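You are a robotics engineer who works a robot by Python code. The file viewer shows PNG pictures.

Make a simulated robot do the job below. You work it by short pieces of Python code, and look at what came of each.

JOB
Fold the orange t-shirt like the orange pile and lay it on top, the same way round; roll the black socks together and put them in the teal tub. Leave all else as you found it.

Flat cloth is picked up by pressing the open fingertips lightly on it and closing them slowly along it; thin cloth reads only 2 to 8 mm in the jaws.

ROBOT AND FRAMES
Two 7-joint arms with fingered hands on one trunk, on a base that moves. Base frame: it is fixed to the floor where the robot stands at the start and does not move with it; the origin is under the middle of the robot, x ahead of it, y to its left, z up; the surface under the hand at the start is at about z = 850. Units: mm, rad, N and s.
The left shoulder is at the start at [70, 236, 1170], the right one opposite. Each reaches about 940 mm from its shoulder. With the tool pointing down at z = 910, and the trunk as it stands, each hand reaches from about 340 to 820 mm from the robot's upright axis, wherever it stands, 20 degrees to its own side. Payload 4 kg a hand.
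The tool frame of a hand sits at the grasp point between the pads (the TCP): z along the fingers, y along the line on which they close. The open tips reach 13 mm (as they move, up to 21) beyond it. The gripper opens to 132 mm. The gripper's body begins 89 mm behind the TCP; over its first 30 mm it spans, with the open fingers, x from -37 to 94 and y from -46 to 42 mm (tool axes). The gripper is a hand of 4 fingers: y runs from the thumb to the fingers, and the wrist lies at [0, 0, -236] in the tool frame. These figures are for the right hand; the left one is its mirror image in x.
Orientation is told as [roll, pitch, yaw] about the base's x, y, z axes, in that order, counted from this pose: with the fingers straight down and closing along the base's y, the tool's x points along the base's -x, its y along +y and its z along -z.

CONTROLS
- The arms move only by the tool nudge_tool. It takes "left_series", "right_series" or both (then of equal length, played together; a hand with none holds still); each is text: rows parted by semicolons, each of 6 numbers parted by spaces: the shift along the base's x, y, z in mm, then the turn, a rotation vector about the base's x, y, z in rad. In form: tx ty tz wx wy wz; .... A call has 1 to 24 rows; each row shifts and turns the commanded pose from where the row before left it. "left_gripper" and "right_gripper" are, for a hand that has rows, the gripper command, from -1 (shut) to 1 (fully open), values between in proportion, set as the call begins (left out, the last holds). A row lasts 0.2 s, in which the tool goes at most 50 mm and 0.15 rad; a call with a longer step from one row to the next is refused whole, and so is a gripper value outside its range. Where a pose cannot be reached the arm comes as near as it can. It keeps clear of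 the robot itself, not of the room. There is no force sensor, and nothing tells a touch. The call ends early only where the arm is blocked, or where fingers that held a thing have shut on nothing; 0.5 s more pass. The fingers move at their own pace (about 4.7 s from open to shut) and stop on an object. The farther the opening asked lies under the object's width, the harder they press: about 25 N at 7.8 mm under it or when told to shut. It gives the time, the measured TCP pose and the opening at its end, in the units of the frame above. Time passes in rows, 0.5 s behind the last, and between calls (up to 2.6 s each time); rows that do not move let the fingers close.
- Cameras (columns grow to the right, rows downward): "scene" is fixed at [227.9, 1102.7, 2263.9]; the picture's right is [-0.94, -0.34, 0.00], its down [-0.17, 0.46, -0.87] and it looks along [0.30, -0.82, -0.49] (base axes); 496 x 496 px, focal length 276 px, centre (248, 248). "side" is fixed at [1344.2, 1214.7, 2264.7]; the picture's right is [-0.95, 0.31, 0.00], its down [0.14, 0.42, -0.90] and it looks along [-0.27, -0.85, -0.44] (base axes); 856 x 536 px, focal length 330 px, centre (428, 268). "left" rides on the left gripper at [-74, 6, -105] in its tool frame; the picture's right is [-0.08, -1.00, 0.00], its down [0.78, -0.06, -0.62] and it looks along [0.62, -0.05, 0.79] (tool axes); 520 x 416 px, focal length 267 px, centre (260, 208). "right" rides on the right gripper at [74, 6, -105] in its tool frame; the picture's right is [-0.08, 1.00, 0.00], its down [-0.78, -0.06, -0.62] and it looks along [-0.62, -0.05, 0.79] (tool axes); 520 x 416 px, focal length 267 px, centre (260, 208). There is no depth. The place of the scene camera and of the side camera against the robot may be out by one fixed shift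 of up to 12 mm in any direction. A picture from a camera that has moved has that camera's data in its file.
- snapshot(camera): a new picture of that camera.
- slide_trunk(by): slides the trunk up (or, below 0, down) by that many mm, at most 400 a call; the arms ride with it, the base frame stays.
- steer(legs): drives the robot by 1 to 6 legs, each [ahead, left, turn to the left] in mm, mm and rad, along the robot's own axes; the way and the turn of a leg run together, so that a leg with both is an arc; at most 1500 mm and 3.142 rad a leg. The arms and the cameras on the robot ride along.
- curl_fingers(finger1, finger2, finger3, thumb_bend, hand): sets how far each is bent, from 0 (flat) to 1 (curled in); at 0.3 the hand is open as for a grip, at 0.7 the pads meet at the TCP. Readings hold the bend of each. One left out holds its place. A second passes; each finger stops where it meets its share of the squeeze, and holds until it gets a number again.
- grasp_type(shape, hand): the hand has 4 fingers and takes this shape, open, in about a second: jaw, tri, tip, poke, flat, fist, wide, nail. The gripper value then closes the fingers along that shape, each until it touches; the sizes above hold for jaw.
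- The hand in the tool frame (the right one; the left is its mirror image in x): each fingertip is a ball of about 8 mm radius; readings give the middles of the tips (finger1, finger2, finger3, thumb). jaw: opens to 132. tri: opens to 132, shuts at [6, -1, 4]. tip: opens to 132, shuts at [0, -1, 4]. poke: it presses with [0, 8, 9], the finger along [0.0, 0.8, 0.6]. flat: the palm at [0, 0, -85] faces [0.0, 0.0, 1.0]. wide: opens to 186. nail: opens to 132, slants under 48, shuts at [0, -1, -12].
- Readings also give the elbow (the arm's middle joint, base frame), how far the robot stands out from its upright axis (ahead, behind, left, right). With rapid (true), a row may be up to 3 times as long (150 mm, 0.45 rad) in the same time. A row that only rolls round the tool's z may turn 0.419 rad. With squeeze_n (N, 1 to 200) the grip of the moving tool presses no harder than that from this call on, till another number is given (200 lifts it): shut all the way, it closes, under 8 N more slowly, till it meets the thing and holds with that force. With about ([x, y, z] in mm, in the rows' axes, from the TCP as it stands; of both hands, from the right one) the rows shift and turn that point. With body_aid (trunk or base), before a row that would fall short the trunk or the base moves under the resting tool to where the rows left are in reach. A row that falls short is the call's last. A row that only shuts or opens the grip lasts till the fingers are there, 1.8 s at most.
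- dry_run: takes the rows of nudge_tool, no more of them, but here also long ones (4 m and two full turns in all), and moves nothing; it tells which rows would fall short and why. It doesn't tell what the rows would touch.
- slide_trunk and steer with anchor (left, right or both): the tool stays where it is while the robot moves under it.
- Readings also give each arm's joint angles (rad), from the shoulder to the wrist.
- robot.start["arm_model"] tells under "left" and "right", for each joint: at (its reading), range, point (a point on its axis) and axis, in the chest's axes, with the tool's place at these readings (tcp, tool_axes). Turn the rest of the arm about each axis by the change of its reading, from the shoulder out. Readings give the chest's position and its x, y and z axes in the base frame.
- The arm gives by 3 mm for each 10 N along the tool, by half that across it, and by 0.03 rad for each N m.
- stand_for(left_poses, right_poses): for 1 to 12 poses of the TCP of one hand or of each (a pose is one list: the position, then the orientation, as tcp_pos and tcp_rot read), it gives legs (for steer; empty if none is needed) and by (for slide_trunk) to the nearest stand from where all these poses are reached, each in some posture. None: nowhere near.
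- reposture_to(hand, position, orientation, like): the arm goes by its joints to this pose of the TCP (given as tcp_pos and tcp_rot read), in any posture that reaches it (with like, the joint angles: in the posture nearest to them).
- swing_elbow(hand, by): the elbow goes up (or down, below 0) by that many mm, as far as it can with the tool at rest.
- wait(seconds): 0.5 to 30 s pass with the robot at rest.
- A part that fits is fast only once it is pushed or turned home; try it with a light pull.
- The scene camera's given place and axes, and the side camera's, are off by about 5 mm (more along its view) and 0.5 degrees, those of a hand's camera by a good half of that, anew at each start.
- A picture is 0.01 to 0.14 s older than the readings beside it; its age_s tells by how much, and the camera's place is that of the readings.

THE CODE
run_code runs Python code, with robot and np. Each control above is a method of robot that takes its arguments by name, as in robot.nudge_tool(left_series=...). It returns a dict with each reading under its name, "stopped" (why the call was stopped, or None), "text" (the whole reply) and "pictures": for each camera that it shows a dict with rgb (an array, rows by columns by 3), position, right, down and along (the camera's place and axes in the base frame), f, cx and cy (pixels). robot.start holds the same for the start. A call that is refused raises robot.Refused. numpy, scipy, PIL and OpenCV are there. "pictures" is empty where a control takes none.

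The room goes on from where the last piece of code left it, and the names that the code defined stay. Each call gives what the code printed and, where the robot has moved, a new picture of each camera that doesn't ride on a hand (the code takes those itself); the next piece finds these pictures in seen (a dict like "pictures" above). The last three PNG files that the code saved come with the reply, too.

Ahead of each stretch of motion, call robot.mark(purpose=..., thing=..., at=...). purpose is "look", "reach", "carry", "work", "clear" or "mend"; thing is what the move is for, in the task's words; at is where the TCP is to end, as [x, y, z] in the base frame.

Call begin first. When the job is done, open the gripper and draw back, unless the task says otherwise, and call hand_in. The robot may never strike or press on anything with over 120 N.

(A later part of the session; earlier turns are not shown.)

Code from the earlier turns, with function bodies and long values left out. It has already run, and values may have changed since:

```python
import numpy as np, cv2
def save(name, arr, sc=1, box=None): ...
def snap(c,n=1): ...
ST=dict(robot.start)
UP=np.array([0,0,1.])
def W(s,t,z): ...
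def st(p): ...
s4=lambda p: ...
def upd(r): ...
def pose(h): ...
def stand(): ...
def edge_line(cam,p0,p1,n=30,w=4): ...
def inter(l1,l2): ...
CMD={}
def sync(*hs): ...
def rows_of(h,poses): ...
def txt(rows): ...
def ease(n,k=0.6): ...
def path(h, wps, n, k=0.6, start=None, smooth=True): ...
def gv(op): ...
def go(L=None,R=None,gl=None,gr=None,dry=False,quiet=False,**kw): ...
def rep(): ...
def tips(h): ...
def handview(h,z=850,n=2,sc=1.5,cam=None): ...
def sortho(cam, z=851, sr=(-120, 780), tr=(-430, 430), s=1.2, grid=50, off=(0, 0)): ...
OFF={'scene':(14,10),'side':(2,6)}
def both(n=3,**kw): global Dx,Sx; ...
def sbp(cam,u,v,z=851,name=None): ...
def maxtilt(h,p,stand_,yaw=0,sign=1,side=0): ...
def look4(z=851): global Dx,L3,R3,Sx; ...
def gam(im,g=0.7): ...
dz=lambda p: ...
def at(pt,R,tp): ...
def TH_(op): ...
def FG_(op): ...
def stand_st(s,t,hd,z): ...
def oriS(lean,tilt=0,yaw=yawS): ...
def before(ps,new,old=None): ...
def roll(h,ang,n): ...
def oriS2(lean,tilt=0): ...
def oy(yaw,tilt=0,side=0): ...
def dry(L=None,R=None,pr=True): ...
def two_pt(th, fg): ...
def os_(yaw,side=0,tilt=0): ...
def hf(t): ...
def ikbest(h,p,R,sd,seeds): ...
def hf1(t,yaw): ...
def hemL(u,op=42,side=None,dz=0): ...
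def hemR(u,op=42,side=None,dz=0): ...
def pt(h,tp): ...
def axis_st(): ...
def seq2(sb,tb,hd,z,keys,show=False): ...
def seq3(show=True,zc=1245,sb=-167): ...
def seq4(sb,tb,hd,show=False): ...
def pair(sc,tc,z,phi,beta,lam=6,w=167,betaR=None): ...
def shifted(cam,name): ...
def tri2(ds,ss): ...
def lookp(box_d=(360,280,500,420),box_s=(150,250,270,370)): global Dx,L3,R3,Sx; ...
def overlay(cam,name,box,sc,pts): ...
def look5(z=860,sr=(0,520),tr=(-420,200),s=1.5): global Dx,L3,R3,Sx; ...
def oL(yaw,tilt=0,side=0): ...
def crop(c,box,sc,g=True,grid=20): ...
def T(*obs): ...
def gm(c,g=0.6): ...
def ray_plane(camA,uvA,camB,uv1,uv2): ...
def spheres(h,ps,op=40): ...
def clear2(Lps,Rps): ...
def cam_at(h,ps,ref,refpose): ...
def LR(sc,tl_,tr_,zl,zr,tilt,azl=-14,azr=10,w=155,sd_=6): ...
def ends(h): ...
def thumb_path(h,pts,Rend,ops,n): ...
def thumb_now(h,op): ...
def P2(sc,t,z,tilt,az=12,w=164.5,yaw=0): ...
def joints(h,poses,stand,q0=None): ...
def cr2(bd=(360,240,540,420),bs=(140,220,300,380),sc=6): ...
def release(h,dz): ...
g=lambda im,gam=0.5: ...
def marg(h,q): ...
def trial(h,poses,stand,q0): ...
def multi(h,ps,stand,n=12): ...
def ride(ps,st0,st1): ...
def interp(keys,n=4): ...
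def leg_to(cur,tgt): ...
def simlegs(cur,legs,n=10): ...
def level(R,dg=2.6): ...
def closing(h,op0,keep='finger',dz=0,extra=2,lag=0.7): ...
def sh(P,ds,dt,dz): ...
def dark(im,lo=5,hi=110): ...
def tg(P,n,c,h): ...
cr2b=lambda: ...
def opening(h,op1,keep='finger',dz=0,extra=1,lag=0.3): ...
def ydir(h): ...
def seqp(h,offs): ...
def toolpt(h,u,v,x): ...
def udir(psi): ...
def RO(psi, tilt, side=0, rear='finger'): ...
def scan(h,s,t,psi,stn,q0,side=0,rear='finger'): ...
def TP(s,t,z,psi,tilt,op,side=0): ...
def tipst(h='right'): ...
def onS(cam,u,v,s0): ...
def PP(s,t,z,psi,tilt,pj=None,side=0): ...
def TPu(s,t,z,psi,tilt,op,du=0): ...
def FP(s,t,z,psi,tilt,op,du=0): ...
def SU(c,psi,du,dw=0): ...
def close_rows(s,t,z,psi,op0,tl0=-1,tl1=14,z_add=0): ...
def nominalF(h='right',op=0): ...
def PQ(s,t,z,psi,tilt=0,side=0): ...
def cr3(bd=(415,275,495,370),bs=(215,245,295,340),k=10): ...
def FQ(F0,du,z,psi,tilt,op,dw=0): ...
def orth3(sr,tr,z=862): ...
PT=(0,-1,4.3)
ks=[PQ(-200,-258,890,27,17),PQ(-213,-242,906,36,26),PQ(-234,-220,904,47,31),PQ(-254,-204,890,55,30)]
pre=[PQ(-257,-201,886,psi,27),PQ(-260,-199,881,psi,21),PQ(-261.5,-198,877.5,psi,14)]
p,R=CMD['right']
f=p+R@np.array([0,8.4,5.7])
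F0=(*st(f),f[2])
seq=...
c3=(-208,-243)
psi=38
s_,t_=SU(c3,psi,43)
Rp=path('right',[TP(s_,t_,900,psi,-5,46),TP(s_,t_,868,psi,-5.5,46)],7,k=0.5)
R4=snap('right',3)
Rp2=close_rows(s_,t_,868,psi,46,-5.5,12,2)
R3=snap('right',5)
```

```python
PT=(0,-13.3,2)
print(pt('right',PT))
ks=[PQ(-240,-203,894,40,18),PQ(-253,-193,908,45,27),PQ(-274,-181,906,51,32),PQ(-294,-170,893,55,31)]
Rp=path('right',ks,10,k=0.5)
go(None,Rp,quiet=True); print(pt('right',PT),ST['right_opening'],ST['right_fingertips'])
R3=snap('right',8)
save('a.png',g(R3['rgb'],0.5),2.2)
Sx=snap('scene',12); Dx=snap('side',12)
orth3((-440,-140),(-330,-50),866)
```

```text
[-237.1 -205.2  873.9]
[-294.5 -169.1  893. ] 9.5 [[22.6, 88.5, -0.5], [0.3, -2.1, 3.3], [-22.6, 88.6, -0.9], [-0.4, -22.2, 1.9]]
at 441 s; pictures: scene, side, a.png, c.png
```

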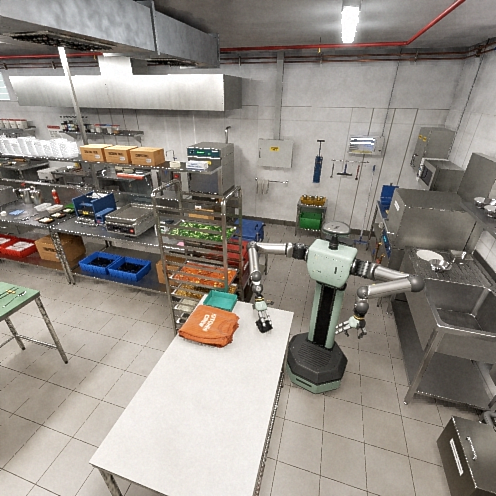

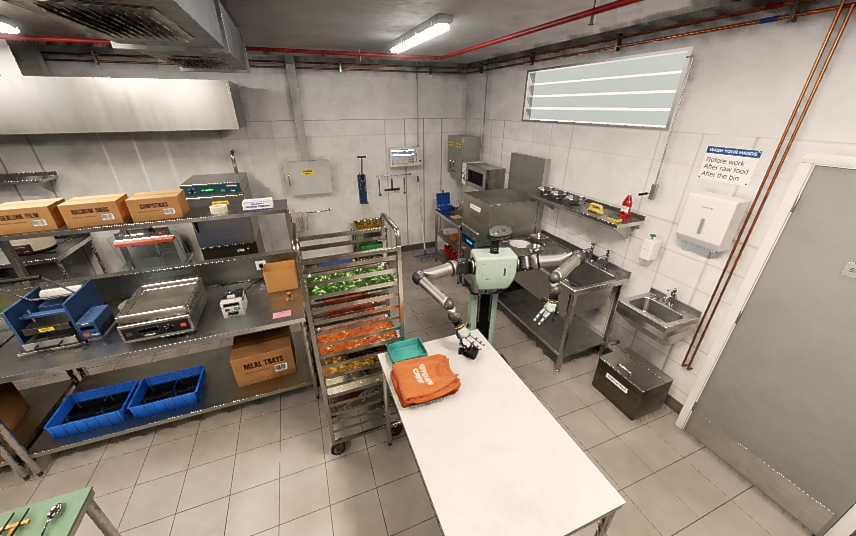

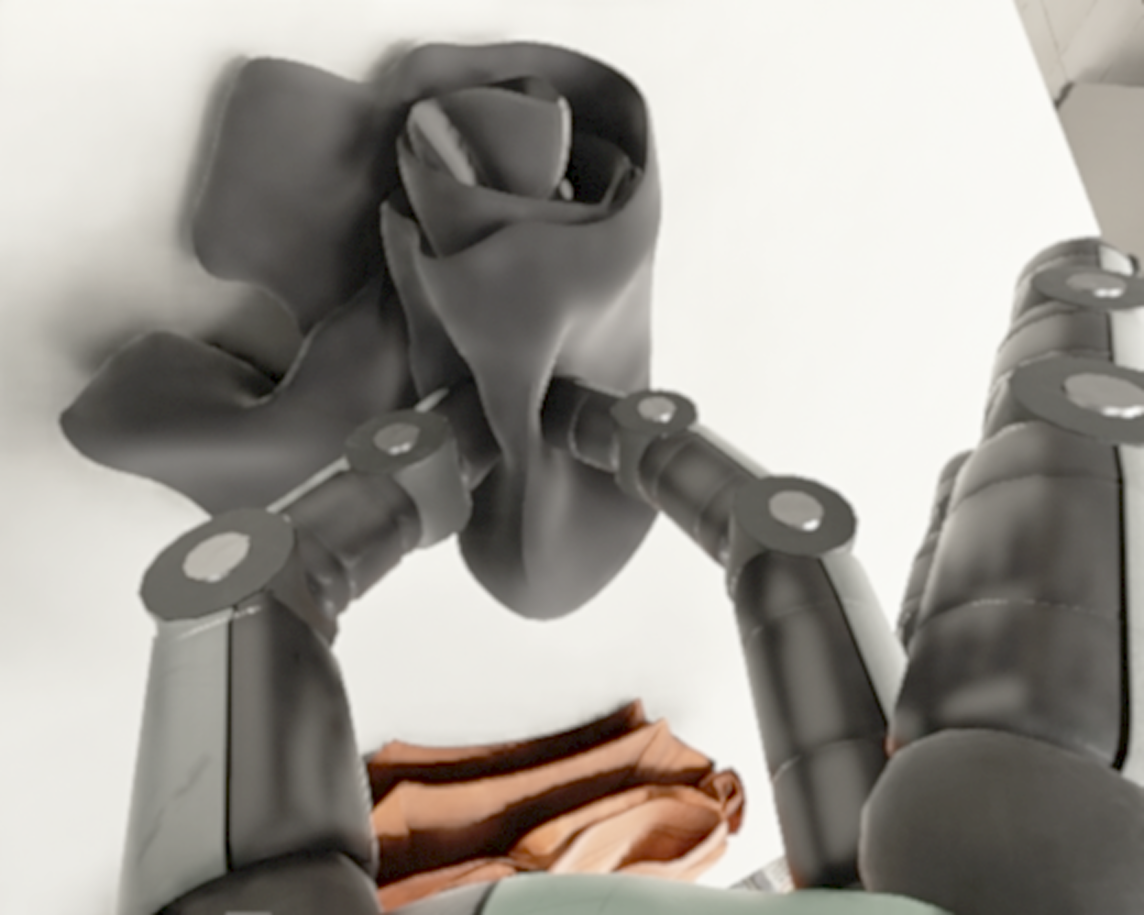

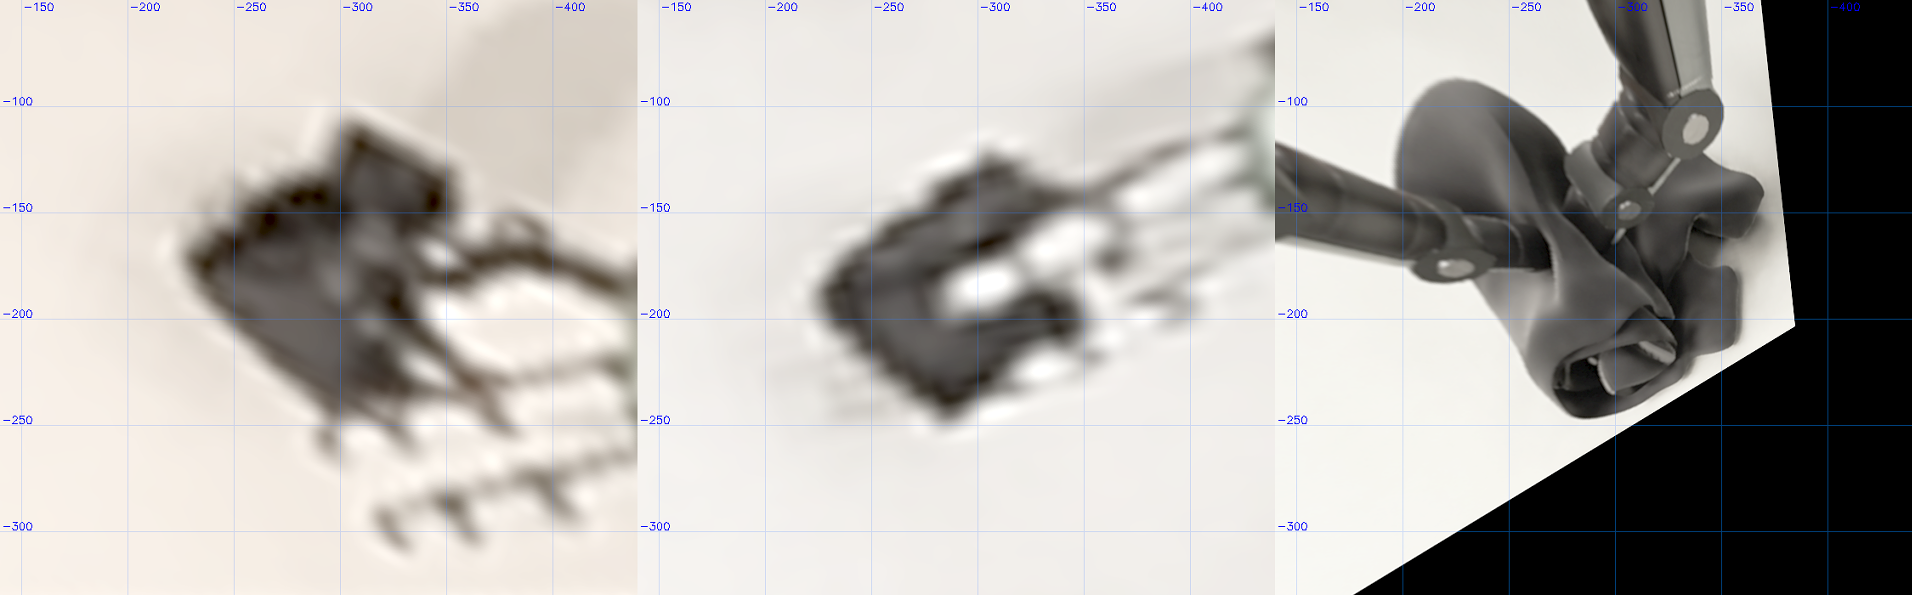

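```python
psi=55
pre=[PQ(-300,-165.5,892,psi,33),PQ(-309,-159.5,890,psi,35),PQ(-317,-154,886,psi,33),PQ(-322,-150.5,882,psi,27),PQ(-324,-149,879,psi,19)]
go(None,pre,quiet=True)
R4=snap('right',3)
p,R=CMD['right']; f=p+R@np.array(ST['right_fingertips'][1]); F0=(*st(f),f[2]); print(np.round(F0,1),ST['right_fingertips'])
# the finger sits 10 mm in from its nominal place; keep the hand where it is while the fingers centre themselves
seq=[(-6,882,13,3),(-4,880,7,8),(-2,878,2,13.5),(0,877,-1,19),(1,878,-1,24.5),(1,886,-1,30),(0,898,-1,35.5),(-3,911,-1,41),(-14,921,-2,46),(-32,924,-2,46),(-50,923,-2,46),(-62,921,-2,46)]
Rp=[FQ(F0,du,z,psi-max(0,i-7)*1,tl,op) for i,(du,z,tl,op) in enumerate(seq)]
print(np.round(Rp[0][0]-p,1))
go(None,Rp,None,46,quiet=True)
print(tipst(),ST['right_opening'])
R3=snap('right',8)
save('a.png',g(np.hstack([R4['rgb'],R3['rgb']]),0.5),1.7)
Sx=snap('scene',12); Dx=snap('side',12)
orth3((-440,-140),(-330,-50),868)
```

```text
[-316.4 -154.5  882.2] [[22.6, 88.5, -0.5], [0.2, -3.4, 2.0], [-22.6, 88.6, -0.9], [-0.4, -22.2, 1.9]]
[ 3.9 -5.3 -0.1]
[[-228.3 -257.   934.2]
 [-268.2 -193.9  920.8]
 [-199.  -220.4  934.9]
 [-317.7 -153.7  924.3]] 46.8
at 446 s; pictures: scene, side, a.png, c.png
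```

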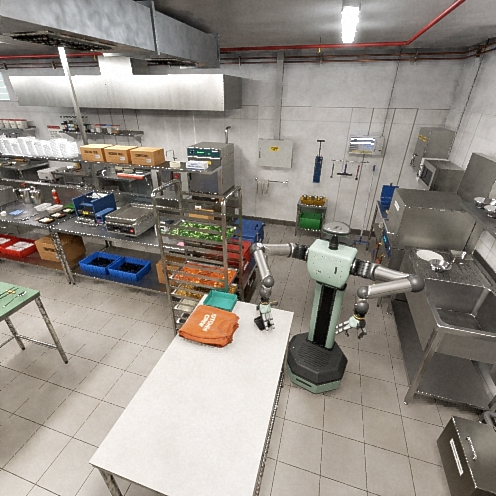

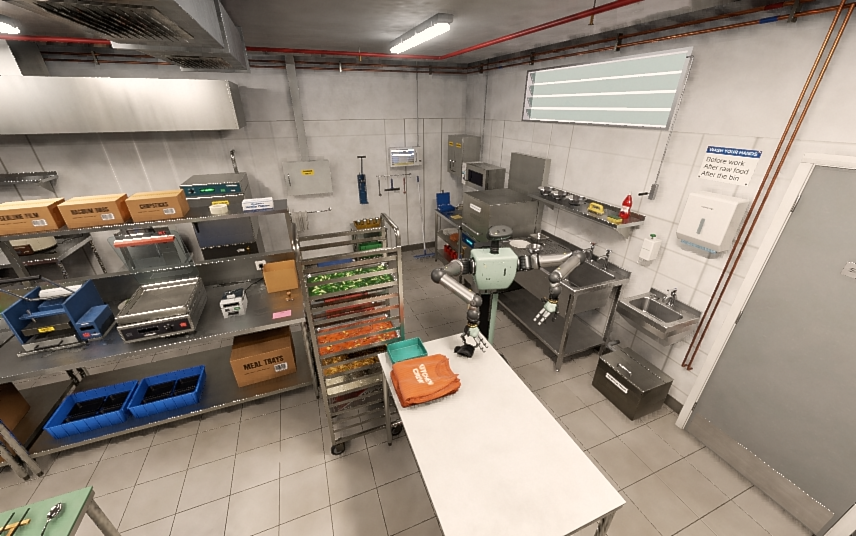

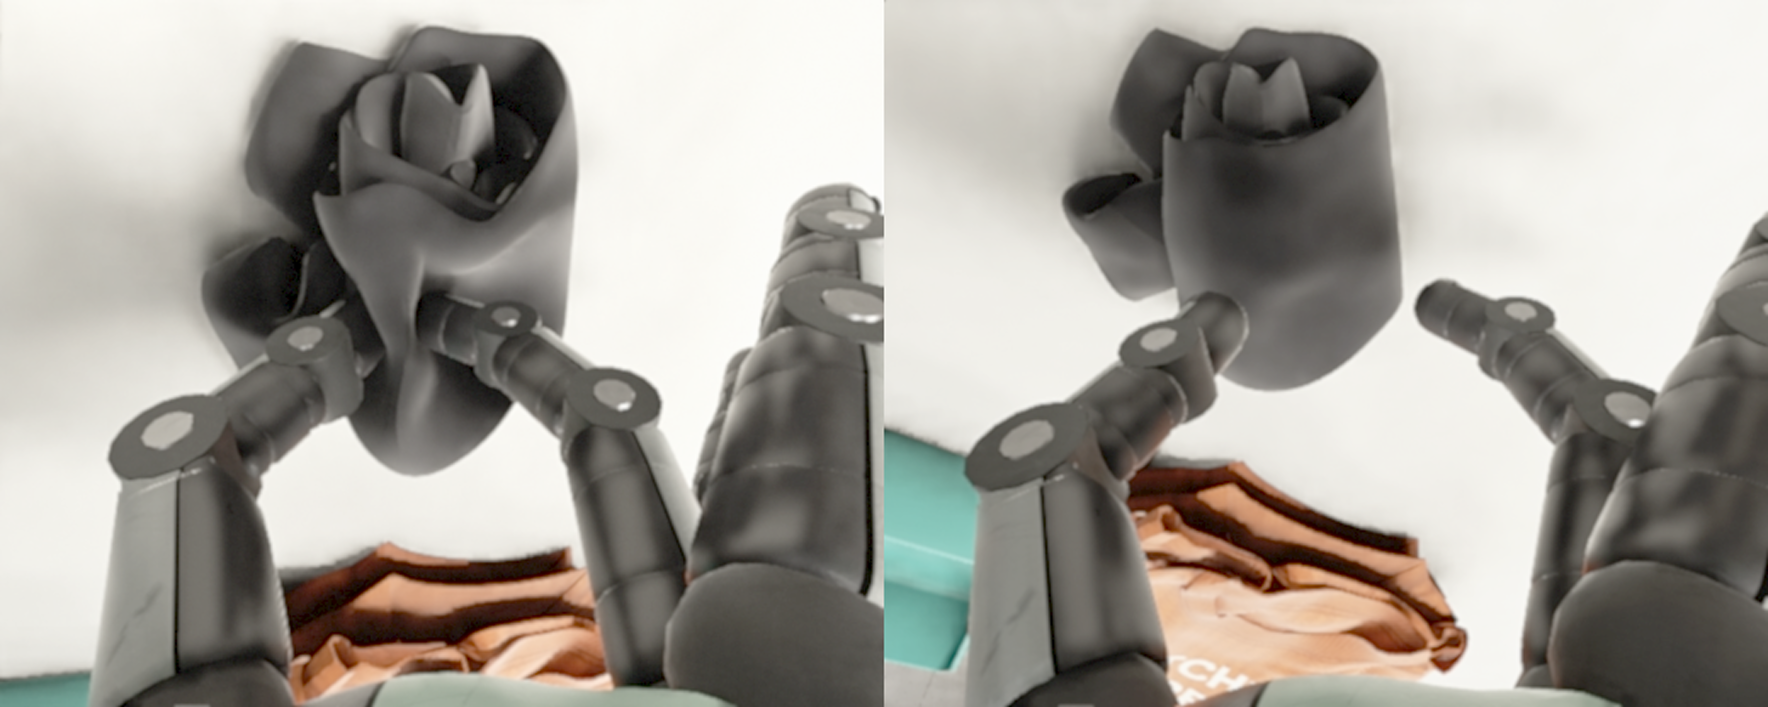

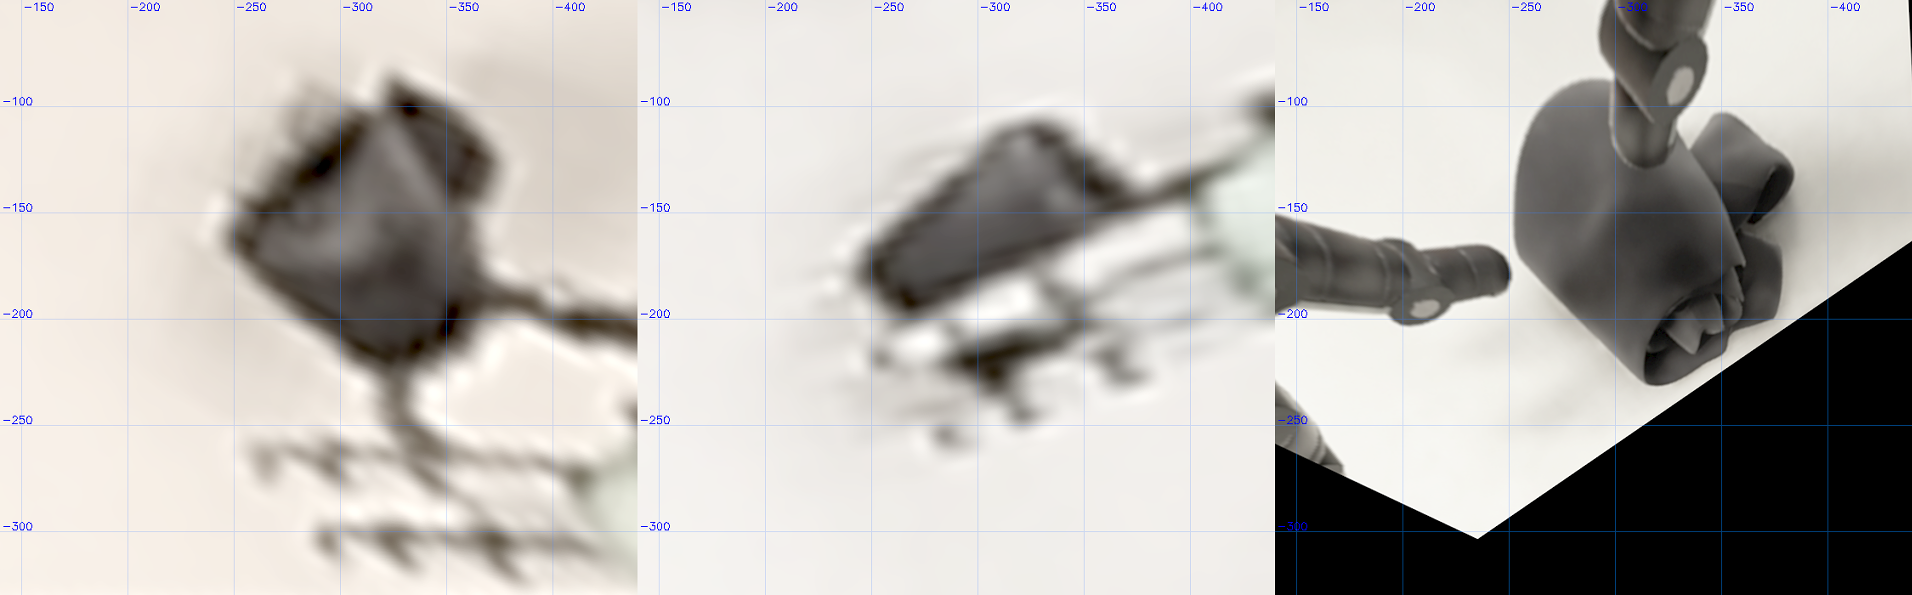

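```python
print(PT)
rep()
print(tipst())
```

```text
(0, -13.3, 2)
left [  26.2 -261.6  985.3] st [-262.3 -747.6] err [ 2.4 -0.1  0.3] rot err 0.004 open 46.9 bend [0.02, 0.56, 0.02, 0.56] tips [[-22.9, 102.4, -12.2], [0.1, 31.5, 5.4], [23.2, 101.8, -11.4], [0.2, -32.7, 3.9]] q [2.192, 0.984, -2.155, 2.19, -1.34, 0.237, 1.384]
right [ 600.  -259.9  927. ] st [-292.6 -174.6] err [-0.1 -0.8 -0.4] rot err 0.004 open 46.8 bend [0.02, 0.56, 0.02, 0.56] tips [[23.7, 101.5, -10.5], [-0.4, 31.3, 5.2], [-23.1, 101.3, -11.3], [-0.5, -32.5, 3.8]] q [1.915, 0.712, -2.101, 1.705, -1.272, 0.218, 1.593]
t 445.9 chest z 1243.9
[[-228.3 -257.   934.2]
 [-268.2 -193.9  920.8]
 [-199.  -220.4  934.9]
 [-317.7 -153.7  924.3]]
at 446 s; pictures: none, as the robot has not moved
```

```python
R3=snap('right',3); Sx=snap('scene',3); Dx=snap('side',3)
save('a.png',g(R3['rgb'],0.55),2)
cr3(bd=(400,240,540,380),bs=(200,210,340,350),k=6)
orth3((-540,-150),(-300,340),z=880)
```

```text
at 446 s; pictures: a.png, b.png
```

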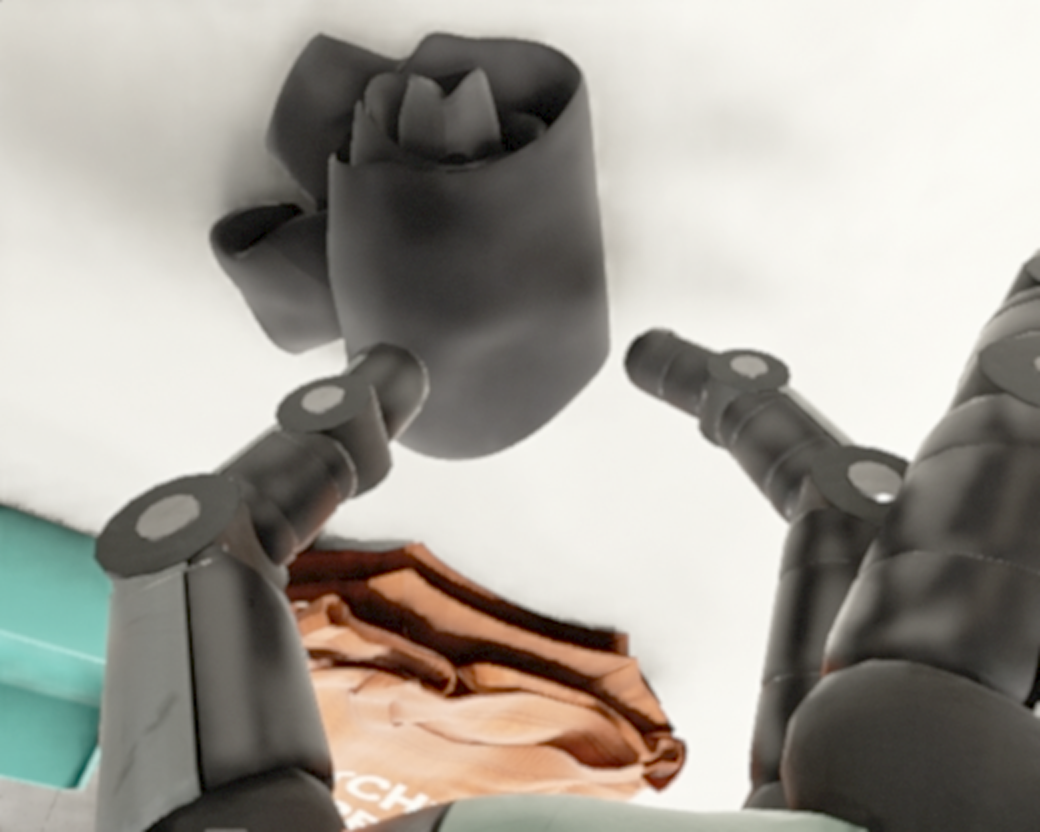

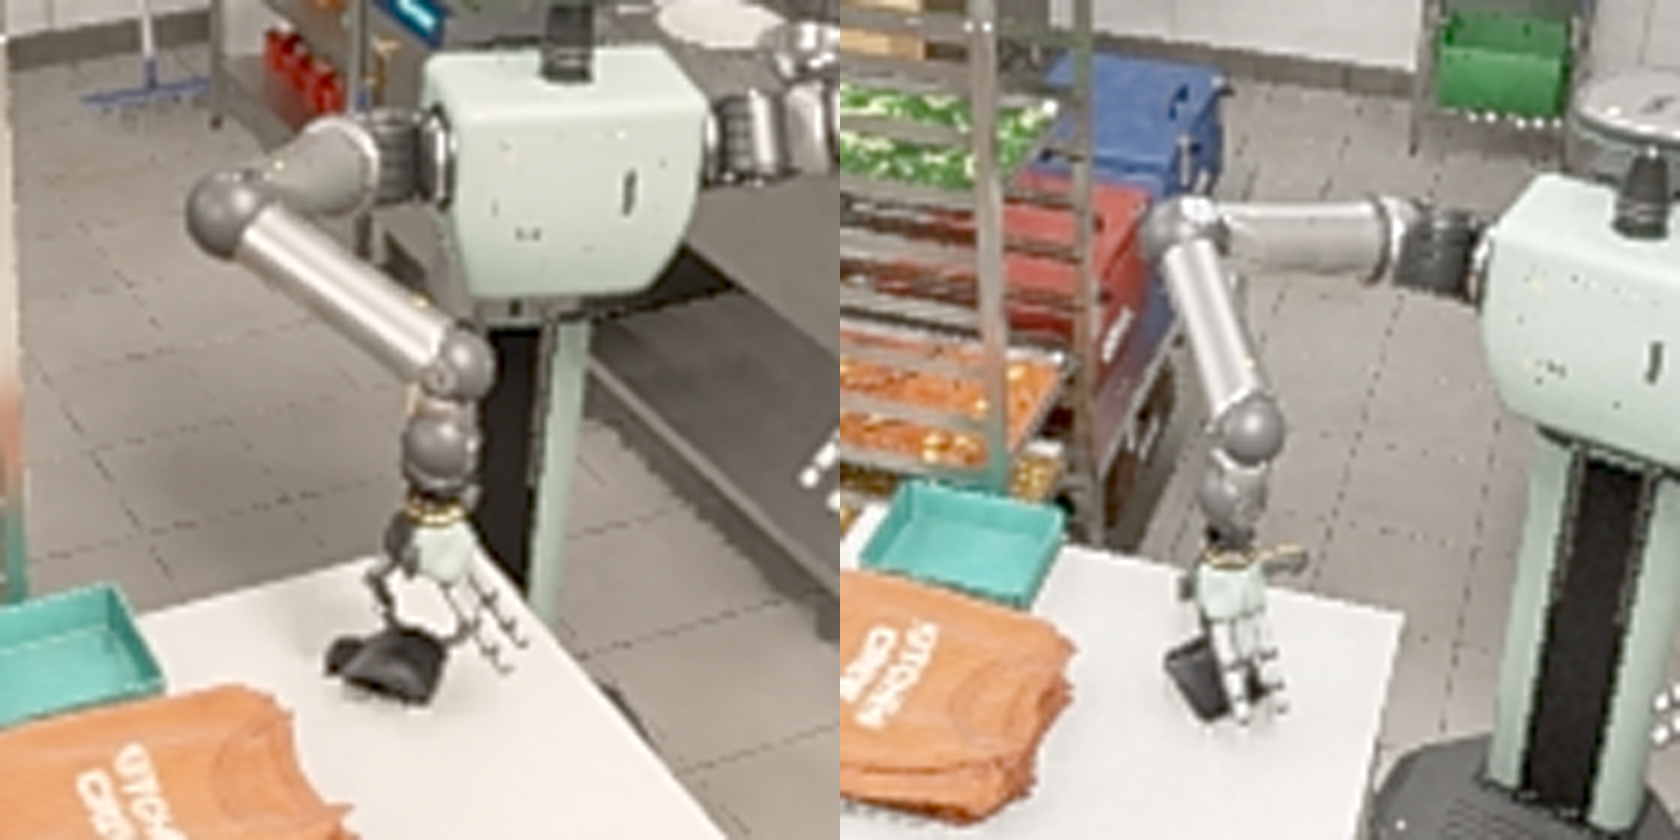

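```python
import os
print(os.getcwd(), [ (f,os.path.getmtime(f)) for f in os.listdir('.') if f.endswith('.png')][:10])
a=sortho(Dx,903,(-540,-290),(40,340),2.5,50,OFF['side']); b=sortho(Sx,903,(-540,-290),(40,340),2.5,50,OFF['scene'])
save('a.png',np.hstack([a,b]))
c=sortho(R3,875,(-420,-190),(-290,-70),4,20)
save('b.png',g(c,0.55))
```

```text
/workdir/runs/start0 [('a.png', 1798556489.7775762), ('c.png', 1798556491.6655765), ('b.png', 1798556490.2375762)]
at 446 s; pictures: a.png, b.png
```

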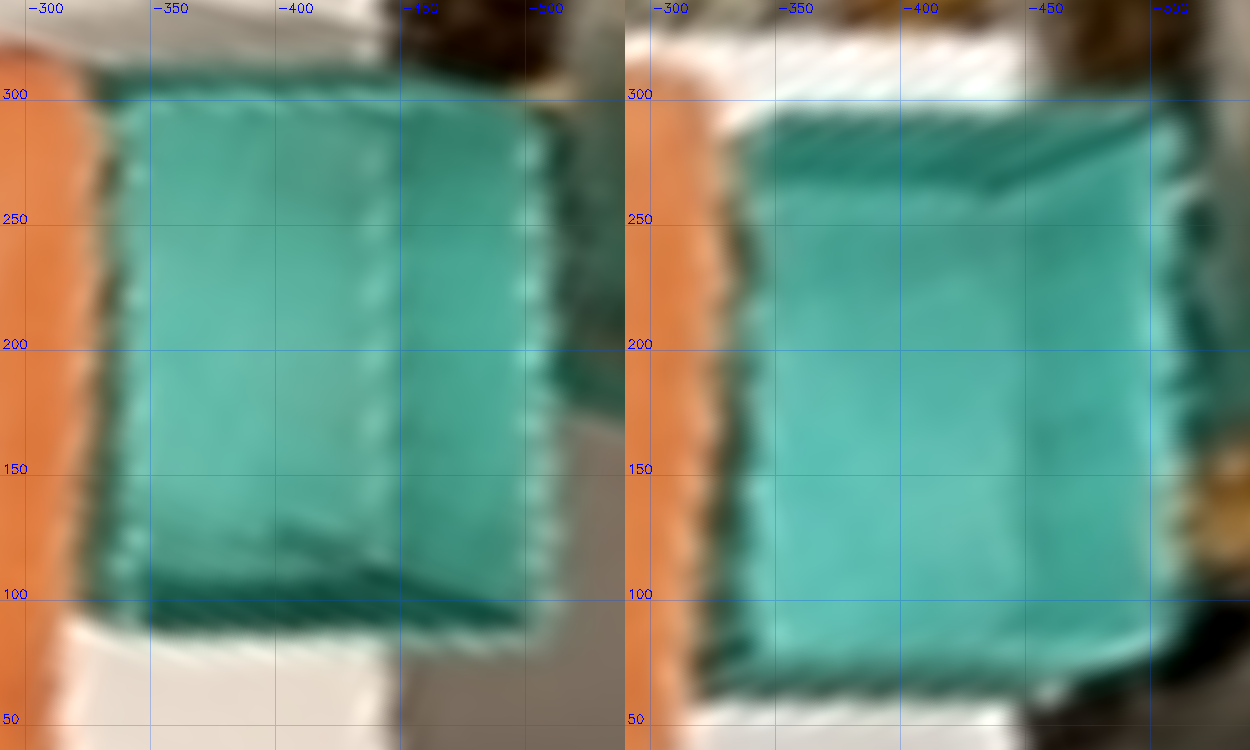

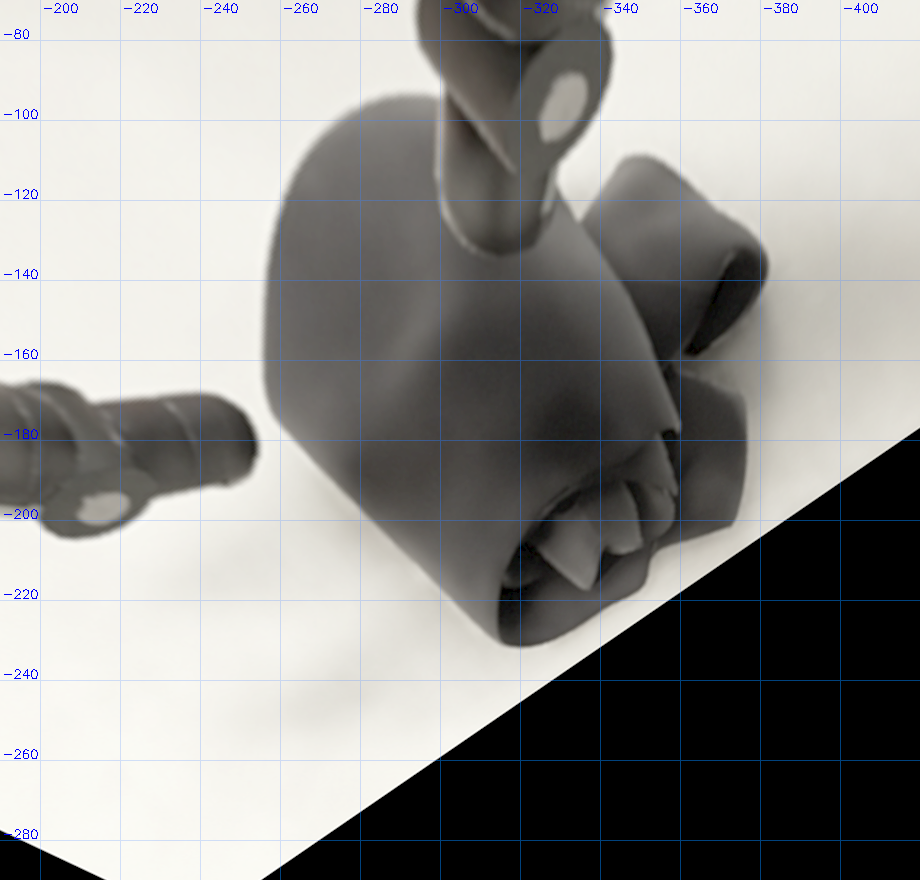

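```python
def CQ(s,t,z,psi,tilt=0,side=0): return at(W(s,t,z),RO(psi,tilt,side),(0,-1,4.5))   # middle between the tips
c0=(-310,-173)
ps=[CQ(*c0,866,49,-5),CQ(*c0,960,49,0),CQ(-350,-100,1025,35,0),CQ(-410,100,1030,8,0),CQ(-417,225,1020,0,0),CQ(-417,215,940,0,0),CQ(-417,180,880,0,0),CQ(-417,185,875,0,8),CQ(-417,185,1000,0,0)]
q=joints('right',ps,stand())
dry(R=ps)
print(robot.start['arm_model']['right'] if False else '')
# tub corners from both fixed cameras
save('a.png',np.hstack([cv2.resize(Dx['rgb'][325:385,375:440],None,fx=12,fy=12,interpolation=cv2.INTER_CUBIC),cv2.resize(Sx['rgb'][270:330,190:255],None,fx=12,fy=12,interpolation=cv2.INTER_CUBIC)]))
```

```text
right tcp [-309. -174.] 870 e 0.0 elbow [-516.  -66.] 1297 wrist [-293. -187.] 1106 1.81 0.67 -2.15 1.68 -1.22 0.14 1.58
right tcp [-309. -174.] 964 e 0.0 elbow [-557.  -47.] 1339 wrist [-309. -174.] 1201 1.99 0.78 -2.08 1.80 -1.31 0.24 1.57
right tcp [-349. -101.] 1030 e 0.0 elbow [-624.  -22.] 1365 wrist [-349. -101.] 1266 2.21 0.94 -2.16 1.81 -1.44 0.34 1.13
right tcp [-410.   99.] 1034 e 5.3 elbow [-680.   -4.] 1361 wrist [-410.   98.] 1269 2.40 1.07 -2.54 1.38 -1.44 0.39 0.03
right tcp [-417.  224.] 1024 e 7.8 elbow [-596.  -21.] 1326 wrist [-422.  218.] 1259 2.03 0.89 -2.54 0.62 -1.44 0.64 -0.62
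right tcp [-417.  214.] 944 e 0.0 elbow [-603.  -11.] 1292 wrist [-417.  214.] 1181 1.90 0.95 -2.44 0.72 -1.30 0.57 -0.50
right tcp [-417.  179.] 884 e 0.0 elbow [-634.    3.] 1277 wrist [-417.  179.] 1121 1.86 1.06 -2.36 0.98 -1.19 0.41 -0.31
right tcp [-417.  185.] 880 e 0.0 elbow [-587.  -15.] 1259 wrist [-417.  217.] 1114 1.75 0.91 -2.53 0.68 -1.14 0.81 -0.40
right tcp [-417.  184.] 1004 e 0.0 elbow [-634.   -9.] 1338 wrist [-417.  184.] 1241 2.16 0.99 -2.54 0.95 -1.39 0.51 -0.41
['right hand would fall short: row 5 (row 5: joint 3, 5 at its end (1 is at the shoulder); short by 9.0 mm and 0.017 rad; another posture of the arm reaches the last pose; with body_aid the robot looks for a place from which the rows are in reach)']
at 446 s; pictures: scene, side, a.png
```

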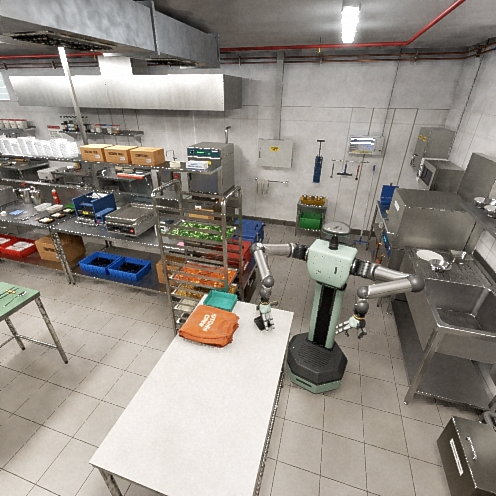

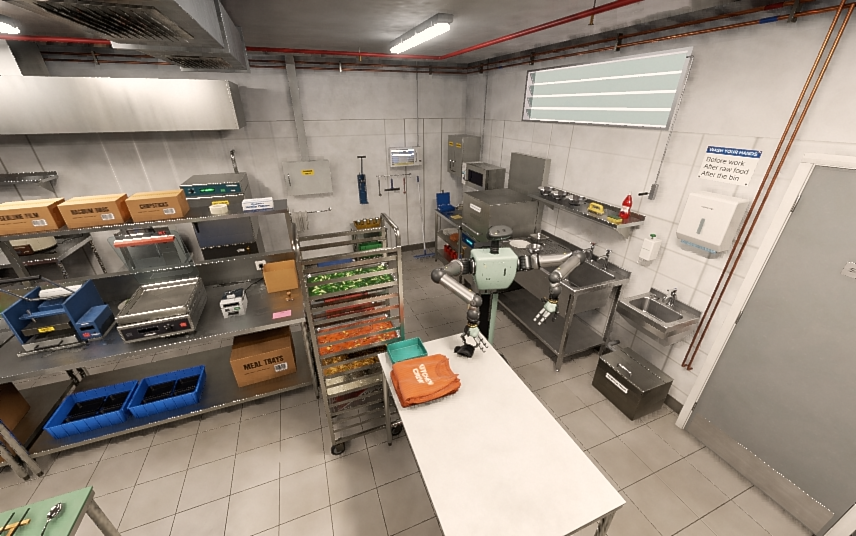

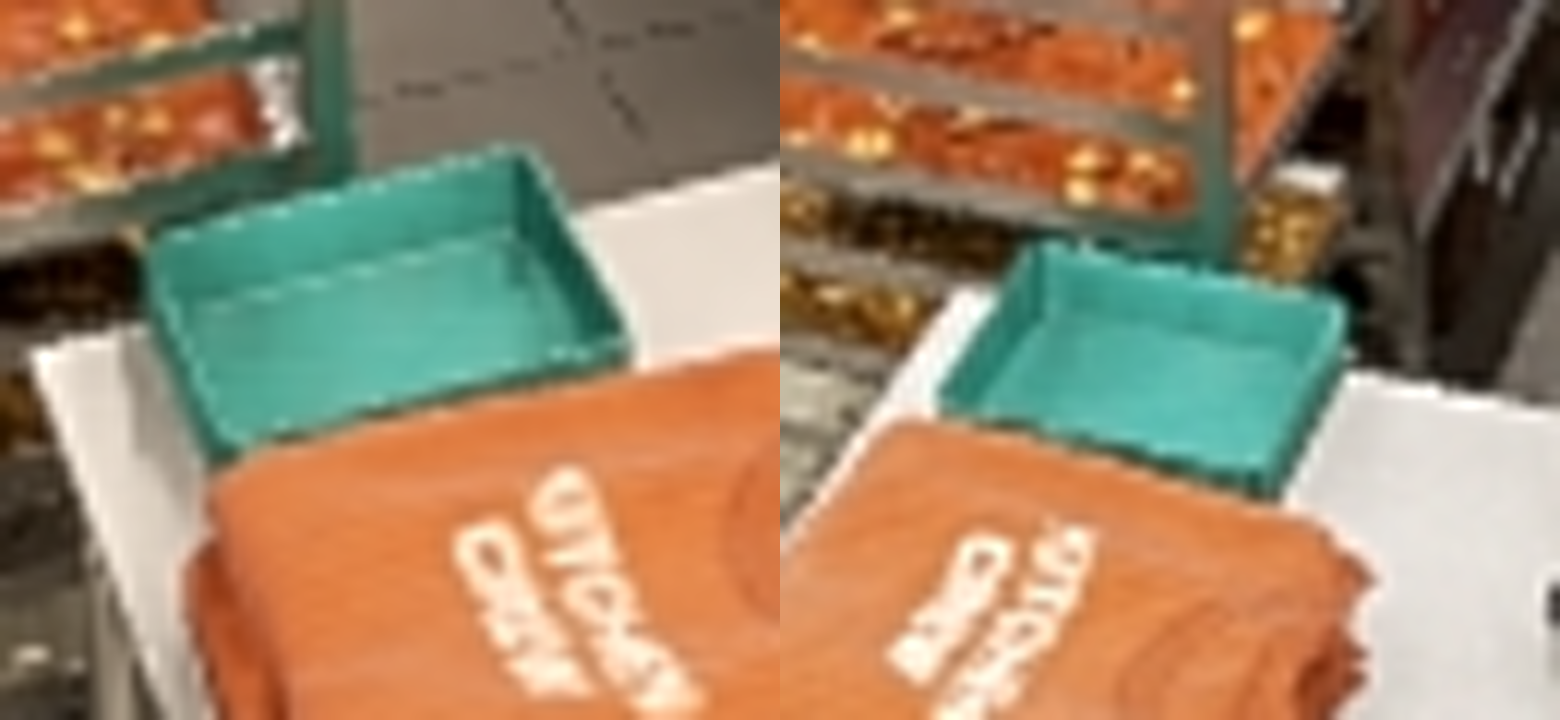

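```python
tg=CQ(-310,-173,867,49,-5)
robot.mark(purpose='reach',thing='rolled black socks',at=[float(v) for v in tg[0]])
r=upd(robot.grasp_type(shape='jaw',hand='right')); print(r['stopped'],ST['right_opening'])
ps=path('right',[CQ(-308,-174,905,49,-4),tg],9)
r=go(R=ps,gr=92,squeeze_n=8)
print(tipst())
R3=snap('right',2); Sx=snap('scene',2); Dx=snap('side',2)
save('a.png',g(R3['rgb'],0.55),2); cr3(bd=(430,300,510,380),bs=(225,275,305,355))
```

```text
None 131.2
left [  26.  -261.3  985. ] st [-262.  -747.8] err [2.2 0.2 0. ] rot err 0.004 open 46.9 bend [0.02, 0.56, 0.02, 0.56] tips [[-22.9, 102.4, -12.2], [0.1, 31.5, 5.4], [23.2, 101.8, -11.4], [0.2, -32.7, 3.9]] q [2.194, 0.984, -2.155, 2.19, -1.342, 0.239, 1.384]
right [ 602.5 -276.1  871.3] st [-308.9 -173. ] err [ 0.9  0.1 -0.1] rot err 0.006 open 93.2 bend [0.42, 0.42, 0.42, 0.42] tips [[23.4, 54.0, 5.2], [-0.1, 54.6, 5.2], [-23.1, 54.3, 5.1], [-0.6, -57.1, 4.1]] q [1.827, 0.682, -2.155, 1.696, -1.216, 0.15, 1.583]
t 448.9 chest z 1243.5
[[-283.9 -225.6  861.5]
 [-268.1 -208.2  861.4]
 [-253.2 -190.6  861.4]
 [-351.9 -135.2  872.2]]
at 449 s; pictures: scene, side, a.png, b.png
```

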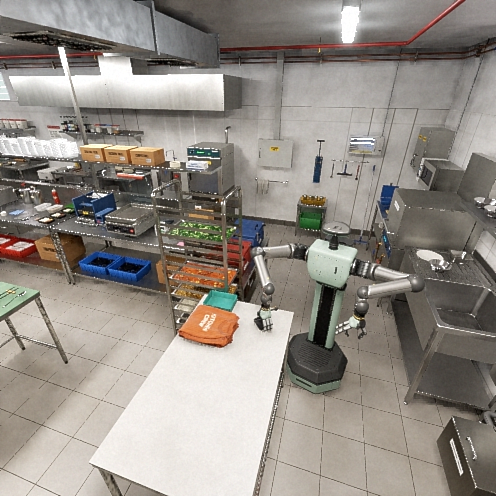

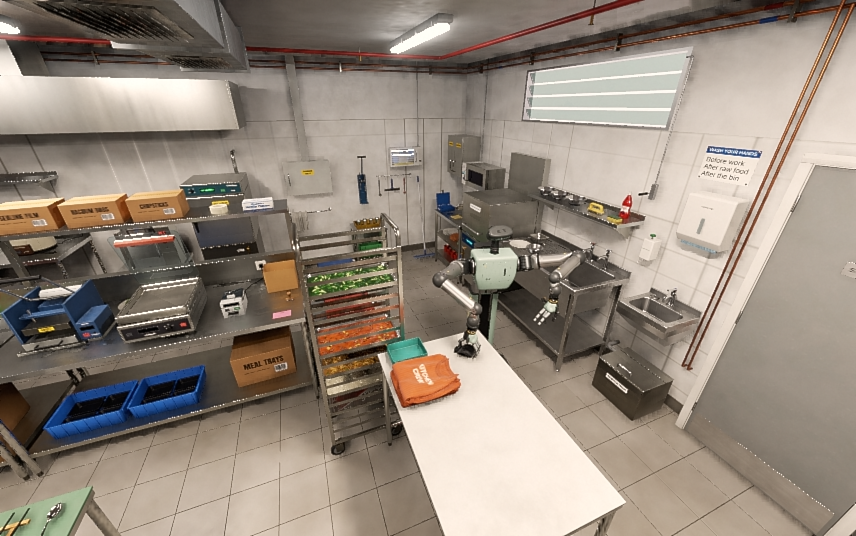

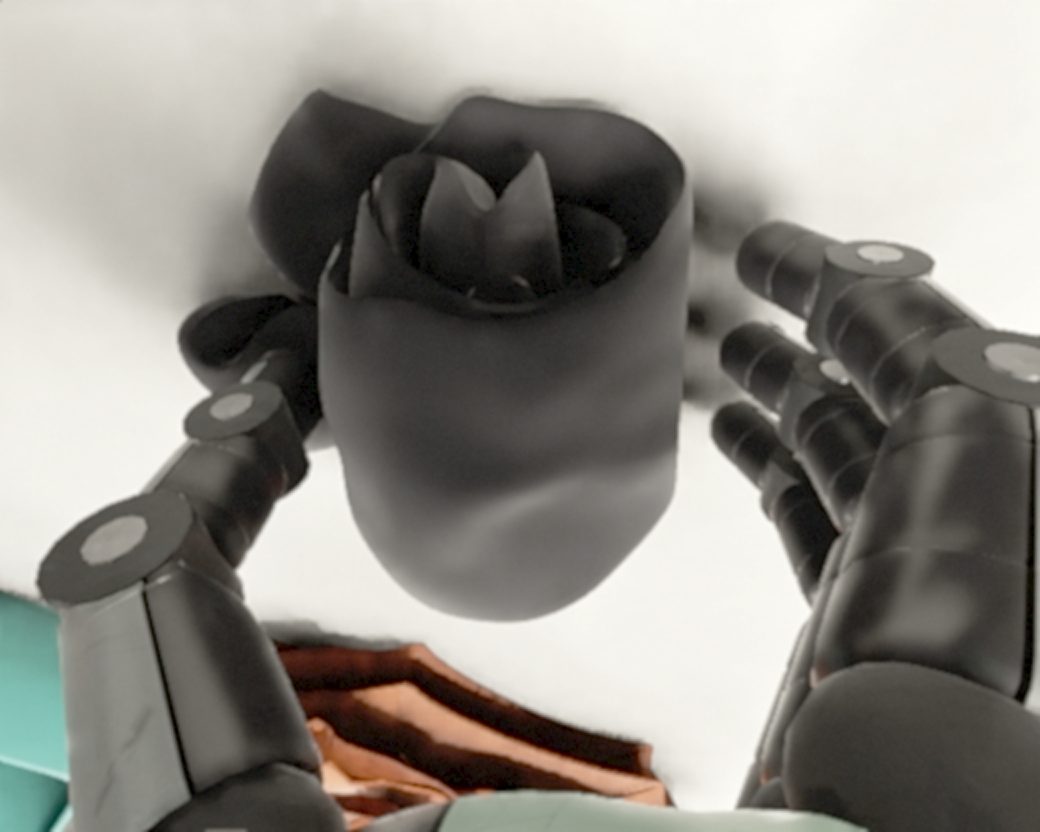

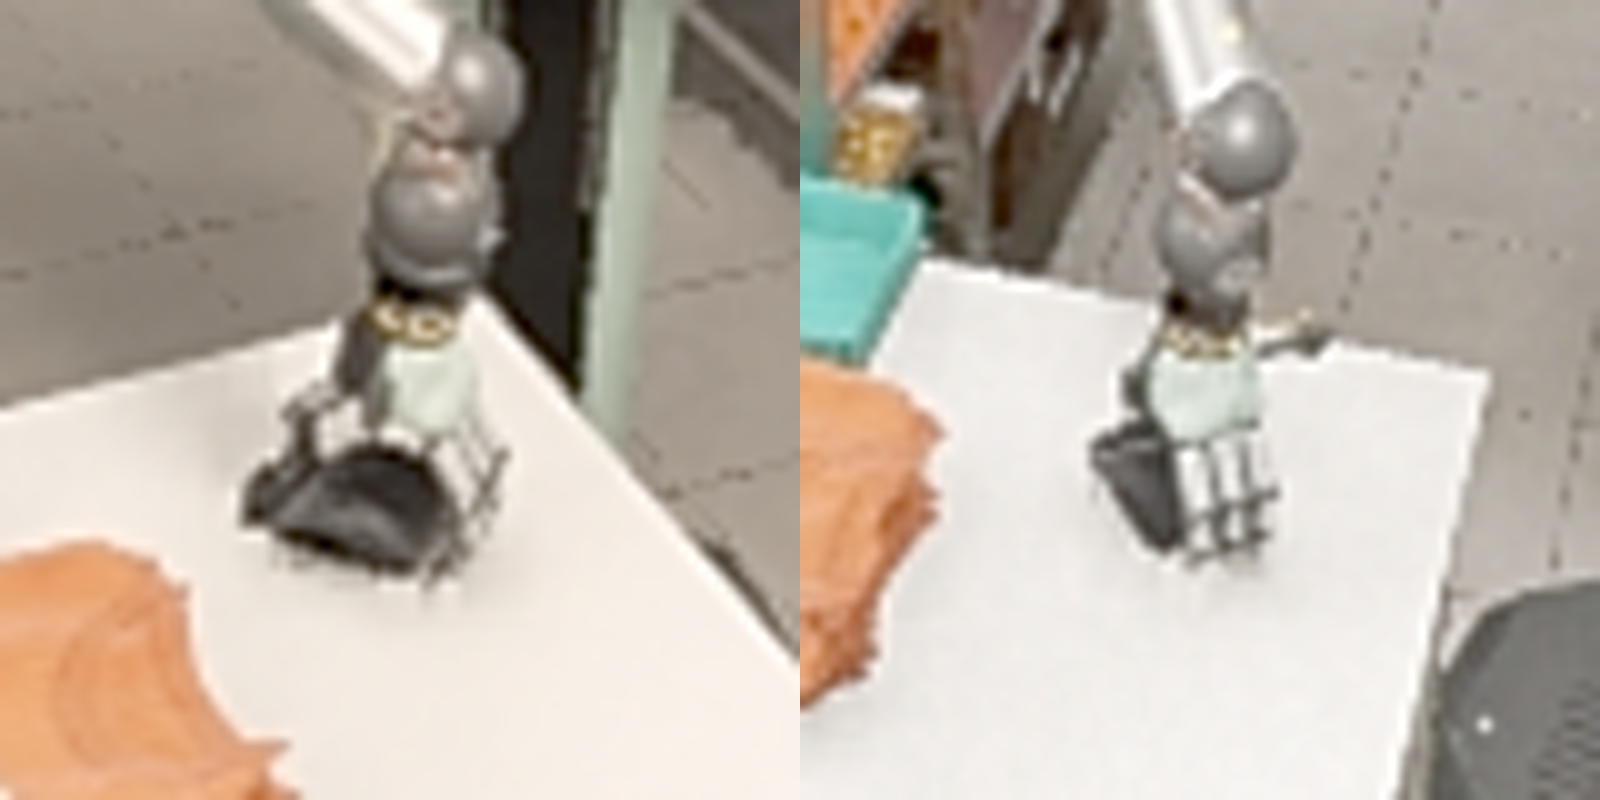

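```python
ps=path('right',[CQ(-311,-172,866,49,-3)],12)
r=go(R=ps,gr=20,squeeze_n=8)
print(tipst())
R3=snap('right',2); Sx=snap('scene',2); Dx=snap('side',2)
save('a.png',g(R3['rgb'],0.55),2); cr3(bd=(430,300,510,380),bs=(225,275,305,355))
```

```text
left [  26.  -261.5  985.1] st [-262.2 -747.8] err [ 2.2 -0.   0.1] rot err 0.004 open 46.9 bend [0.02, 0.56, 0.02, 0.56] tips [[-22.9, 102.4, -12.2], [0.1, 31.5, 5.4], [23.2, 101.8, -11.4], [0.2, -32.7, 3.9]] q [2.192, 0.984, -2.155, 2.19, -1.342, 0.239, 1.384]
right [ 603.  -277.7  870. ] st [-310.5 -172.6] err [ 0.2 -0.5 -0.4] rot err 0.001 open 18.7 bend [0.67, 0.67, 0.67, 0.62] tips [[23.6, 12.7, 4.3], [-0.2, 12.5, 5.2], [-22.6, 13.4, 5.1], [-0.6, -21.0, 3.3]] q [1.827, 0.719, -2.15, 1.726, -1.19, 0.127, 1.58]
t 452.2 chest z 1243.5
[[-316.6 -198.6  865. ]
 [-301.2 -180.5  864.2]
 [-285.8 -164.1  864.2]
 [-326.1 -158.3  867.8]]
at 452 s; pictures: scene, side, a.png, b.png
```

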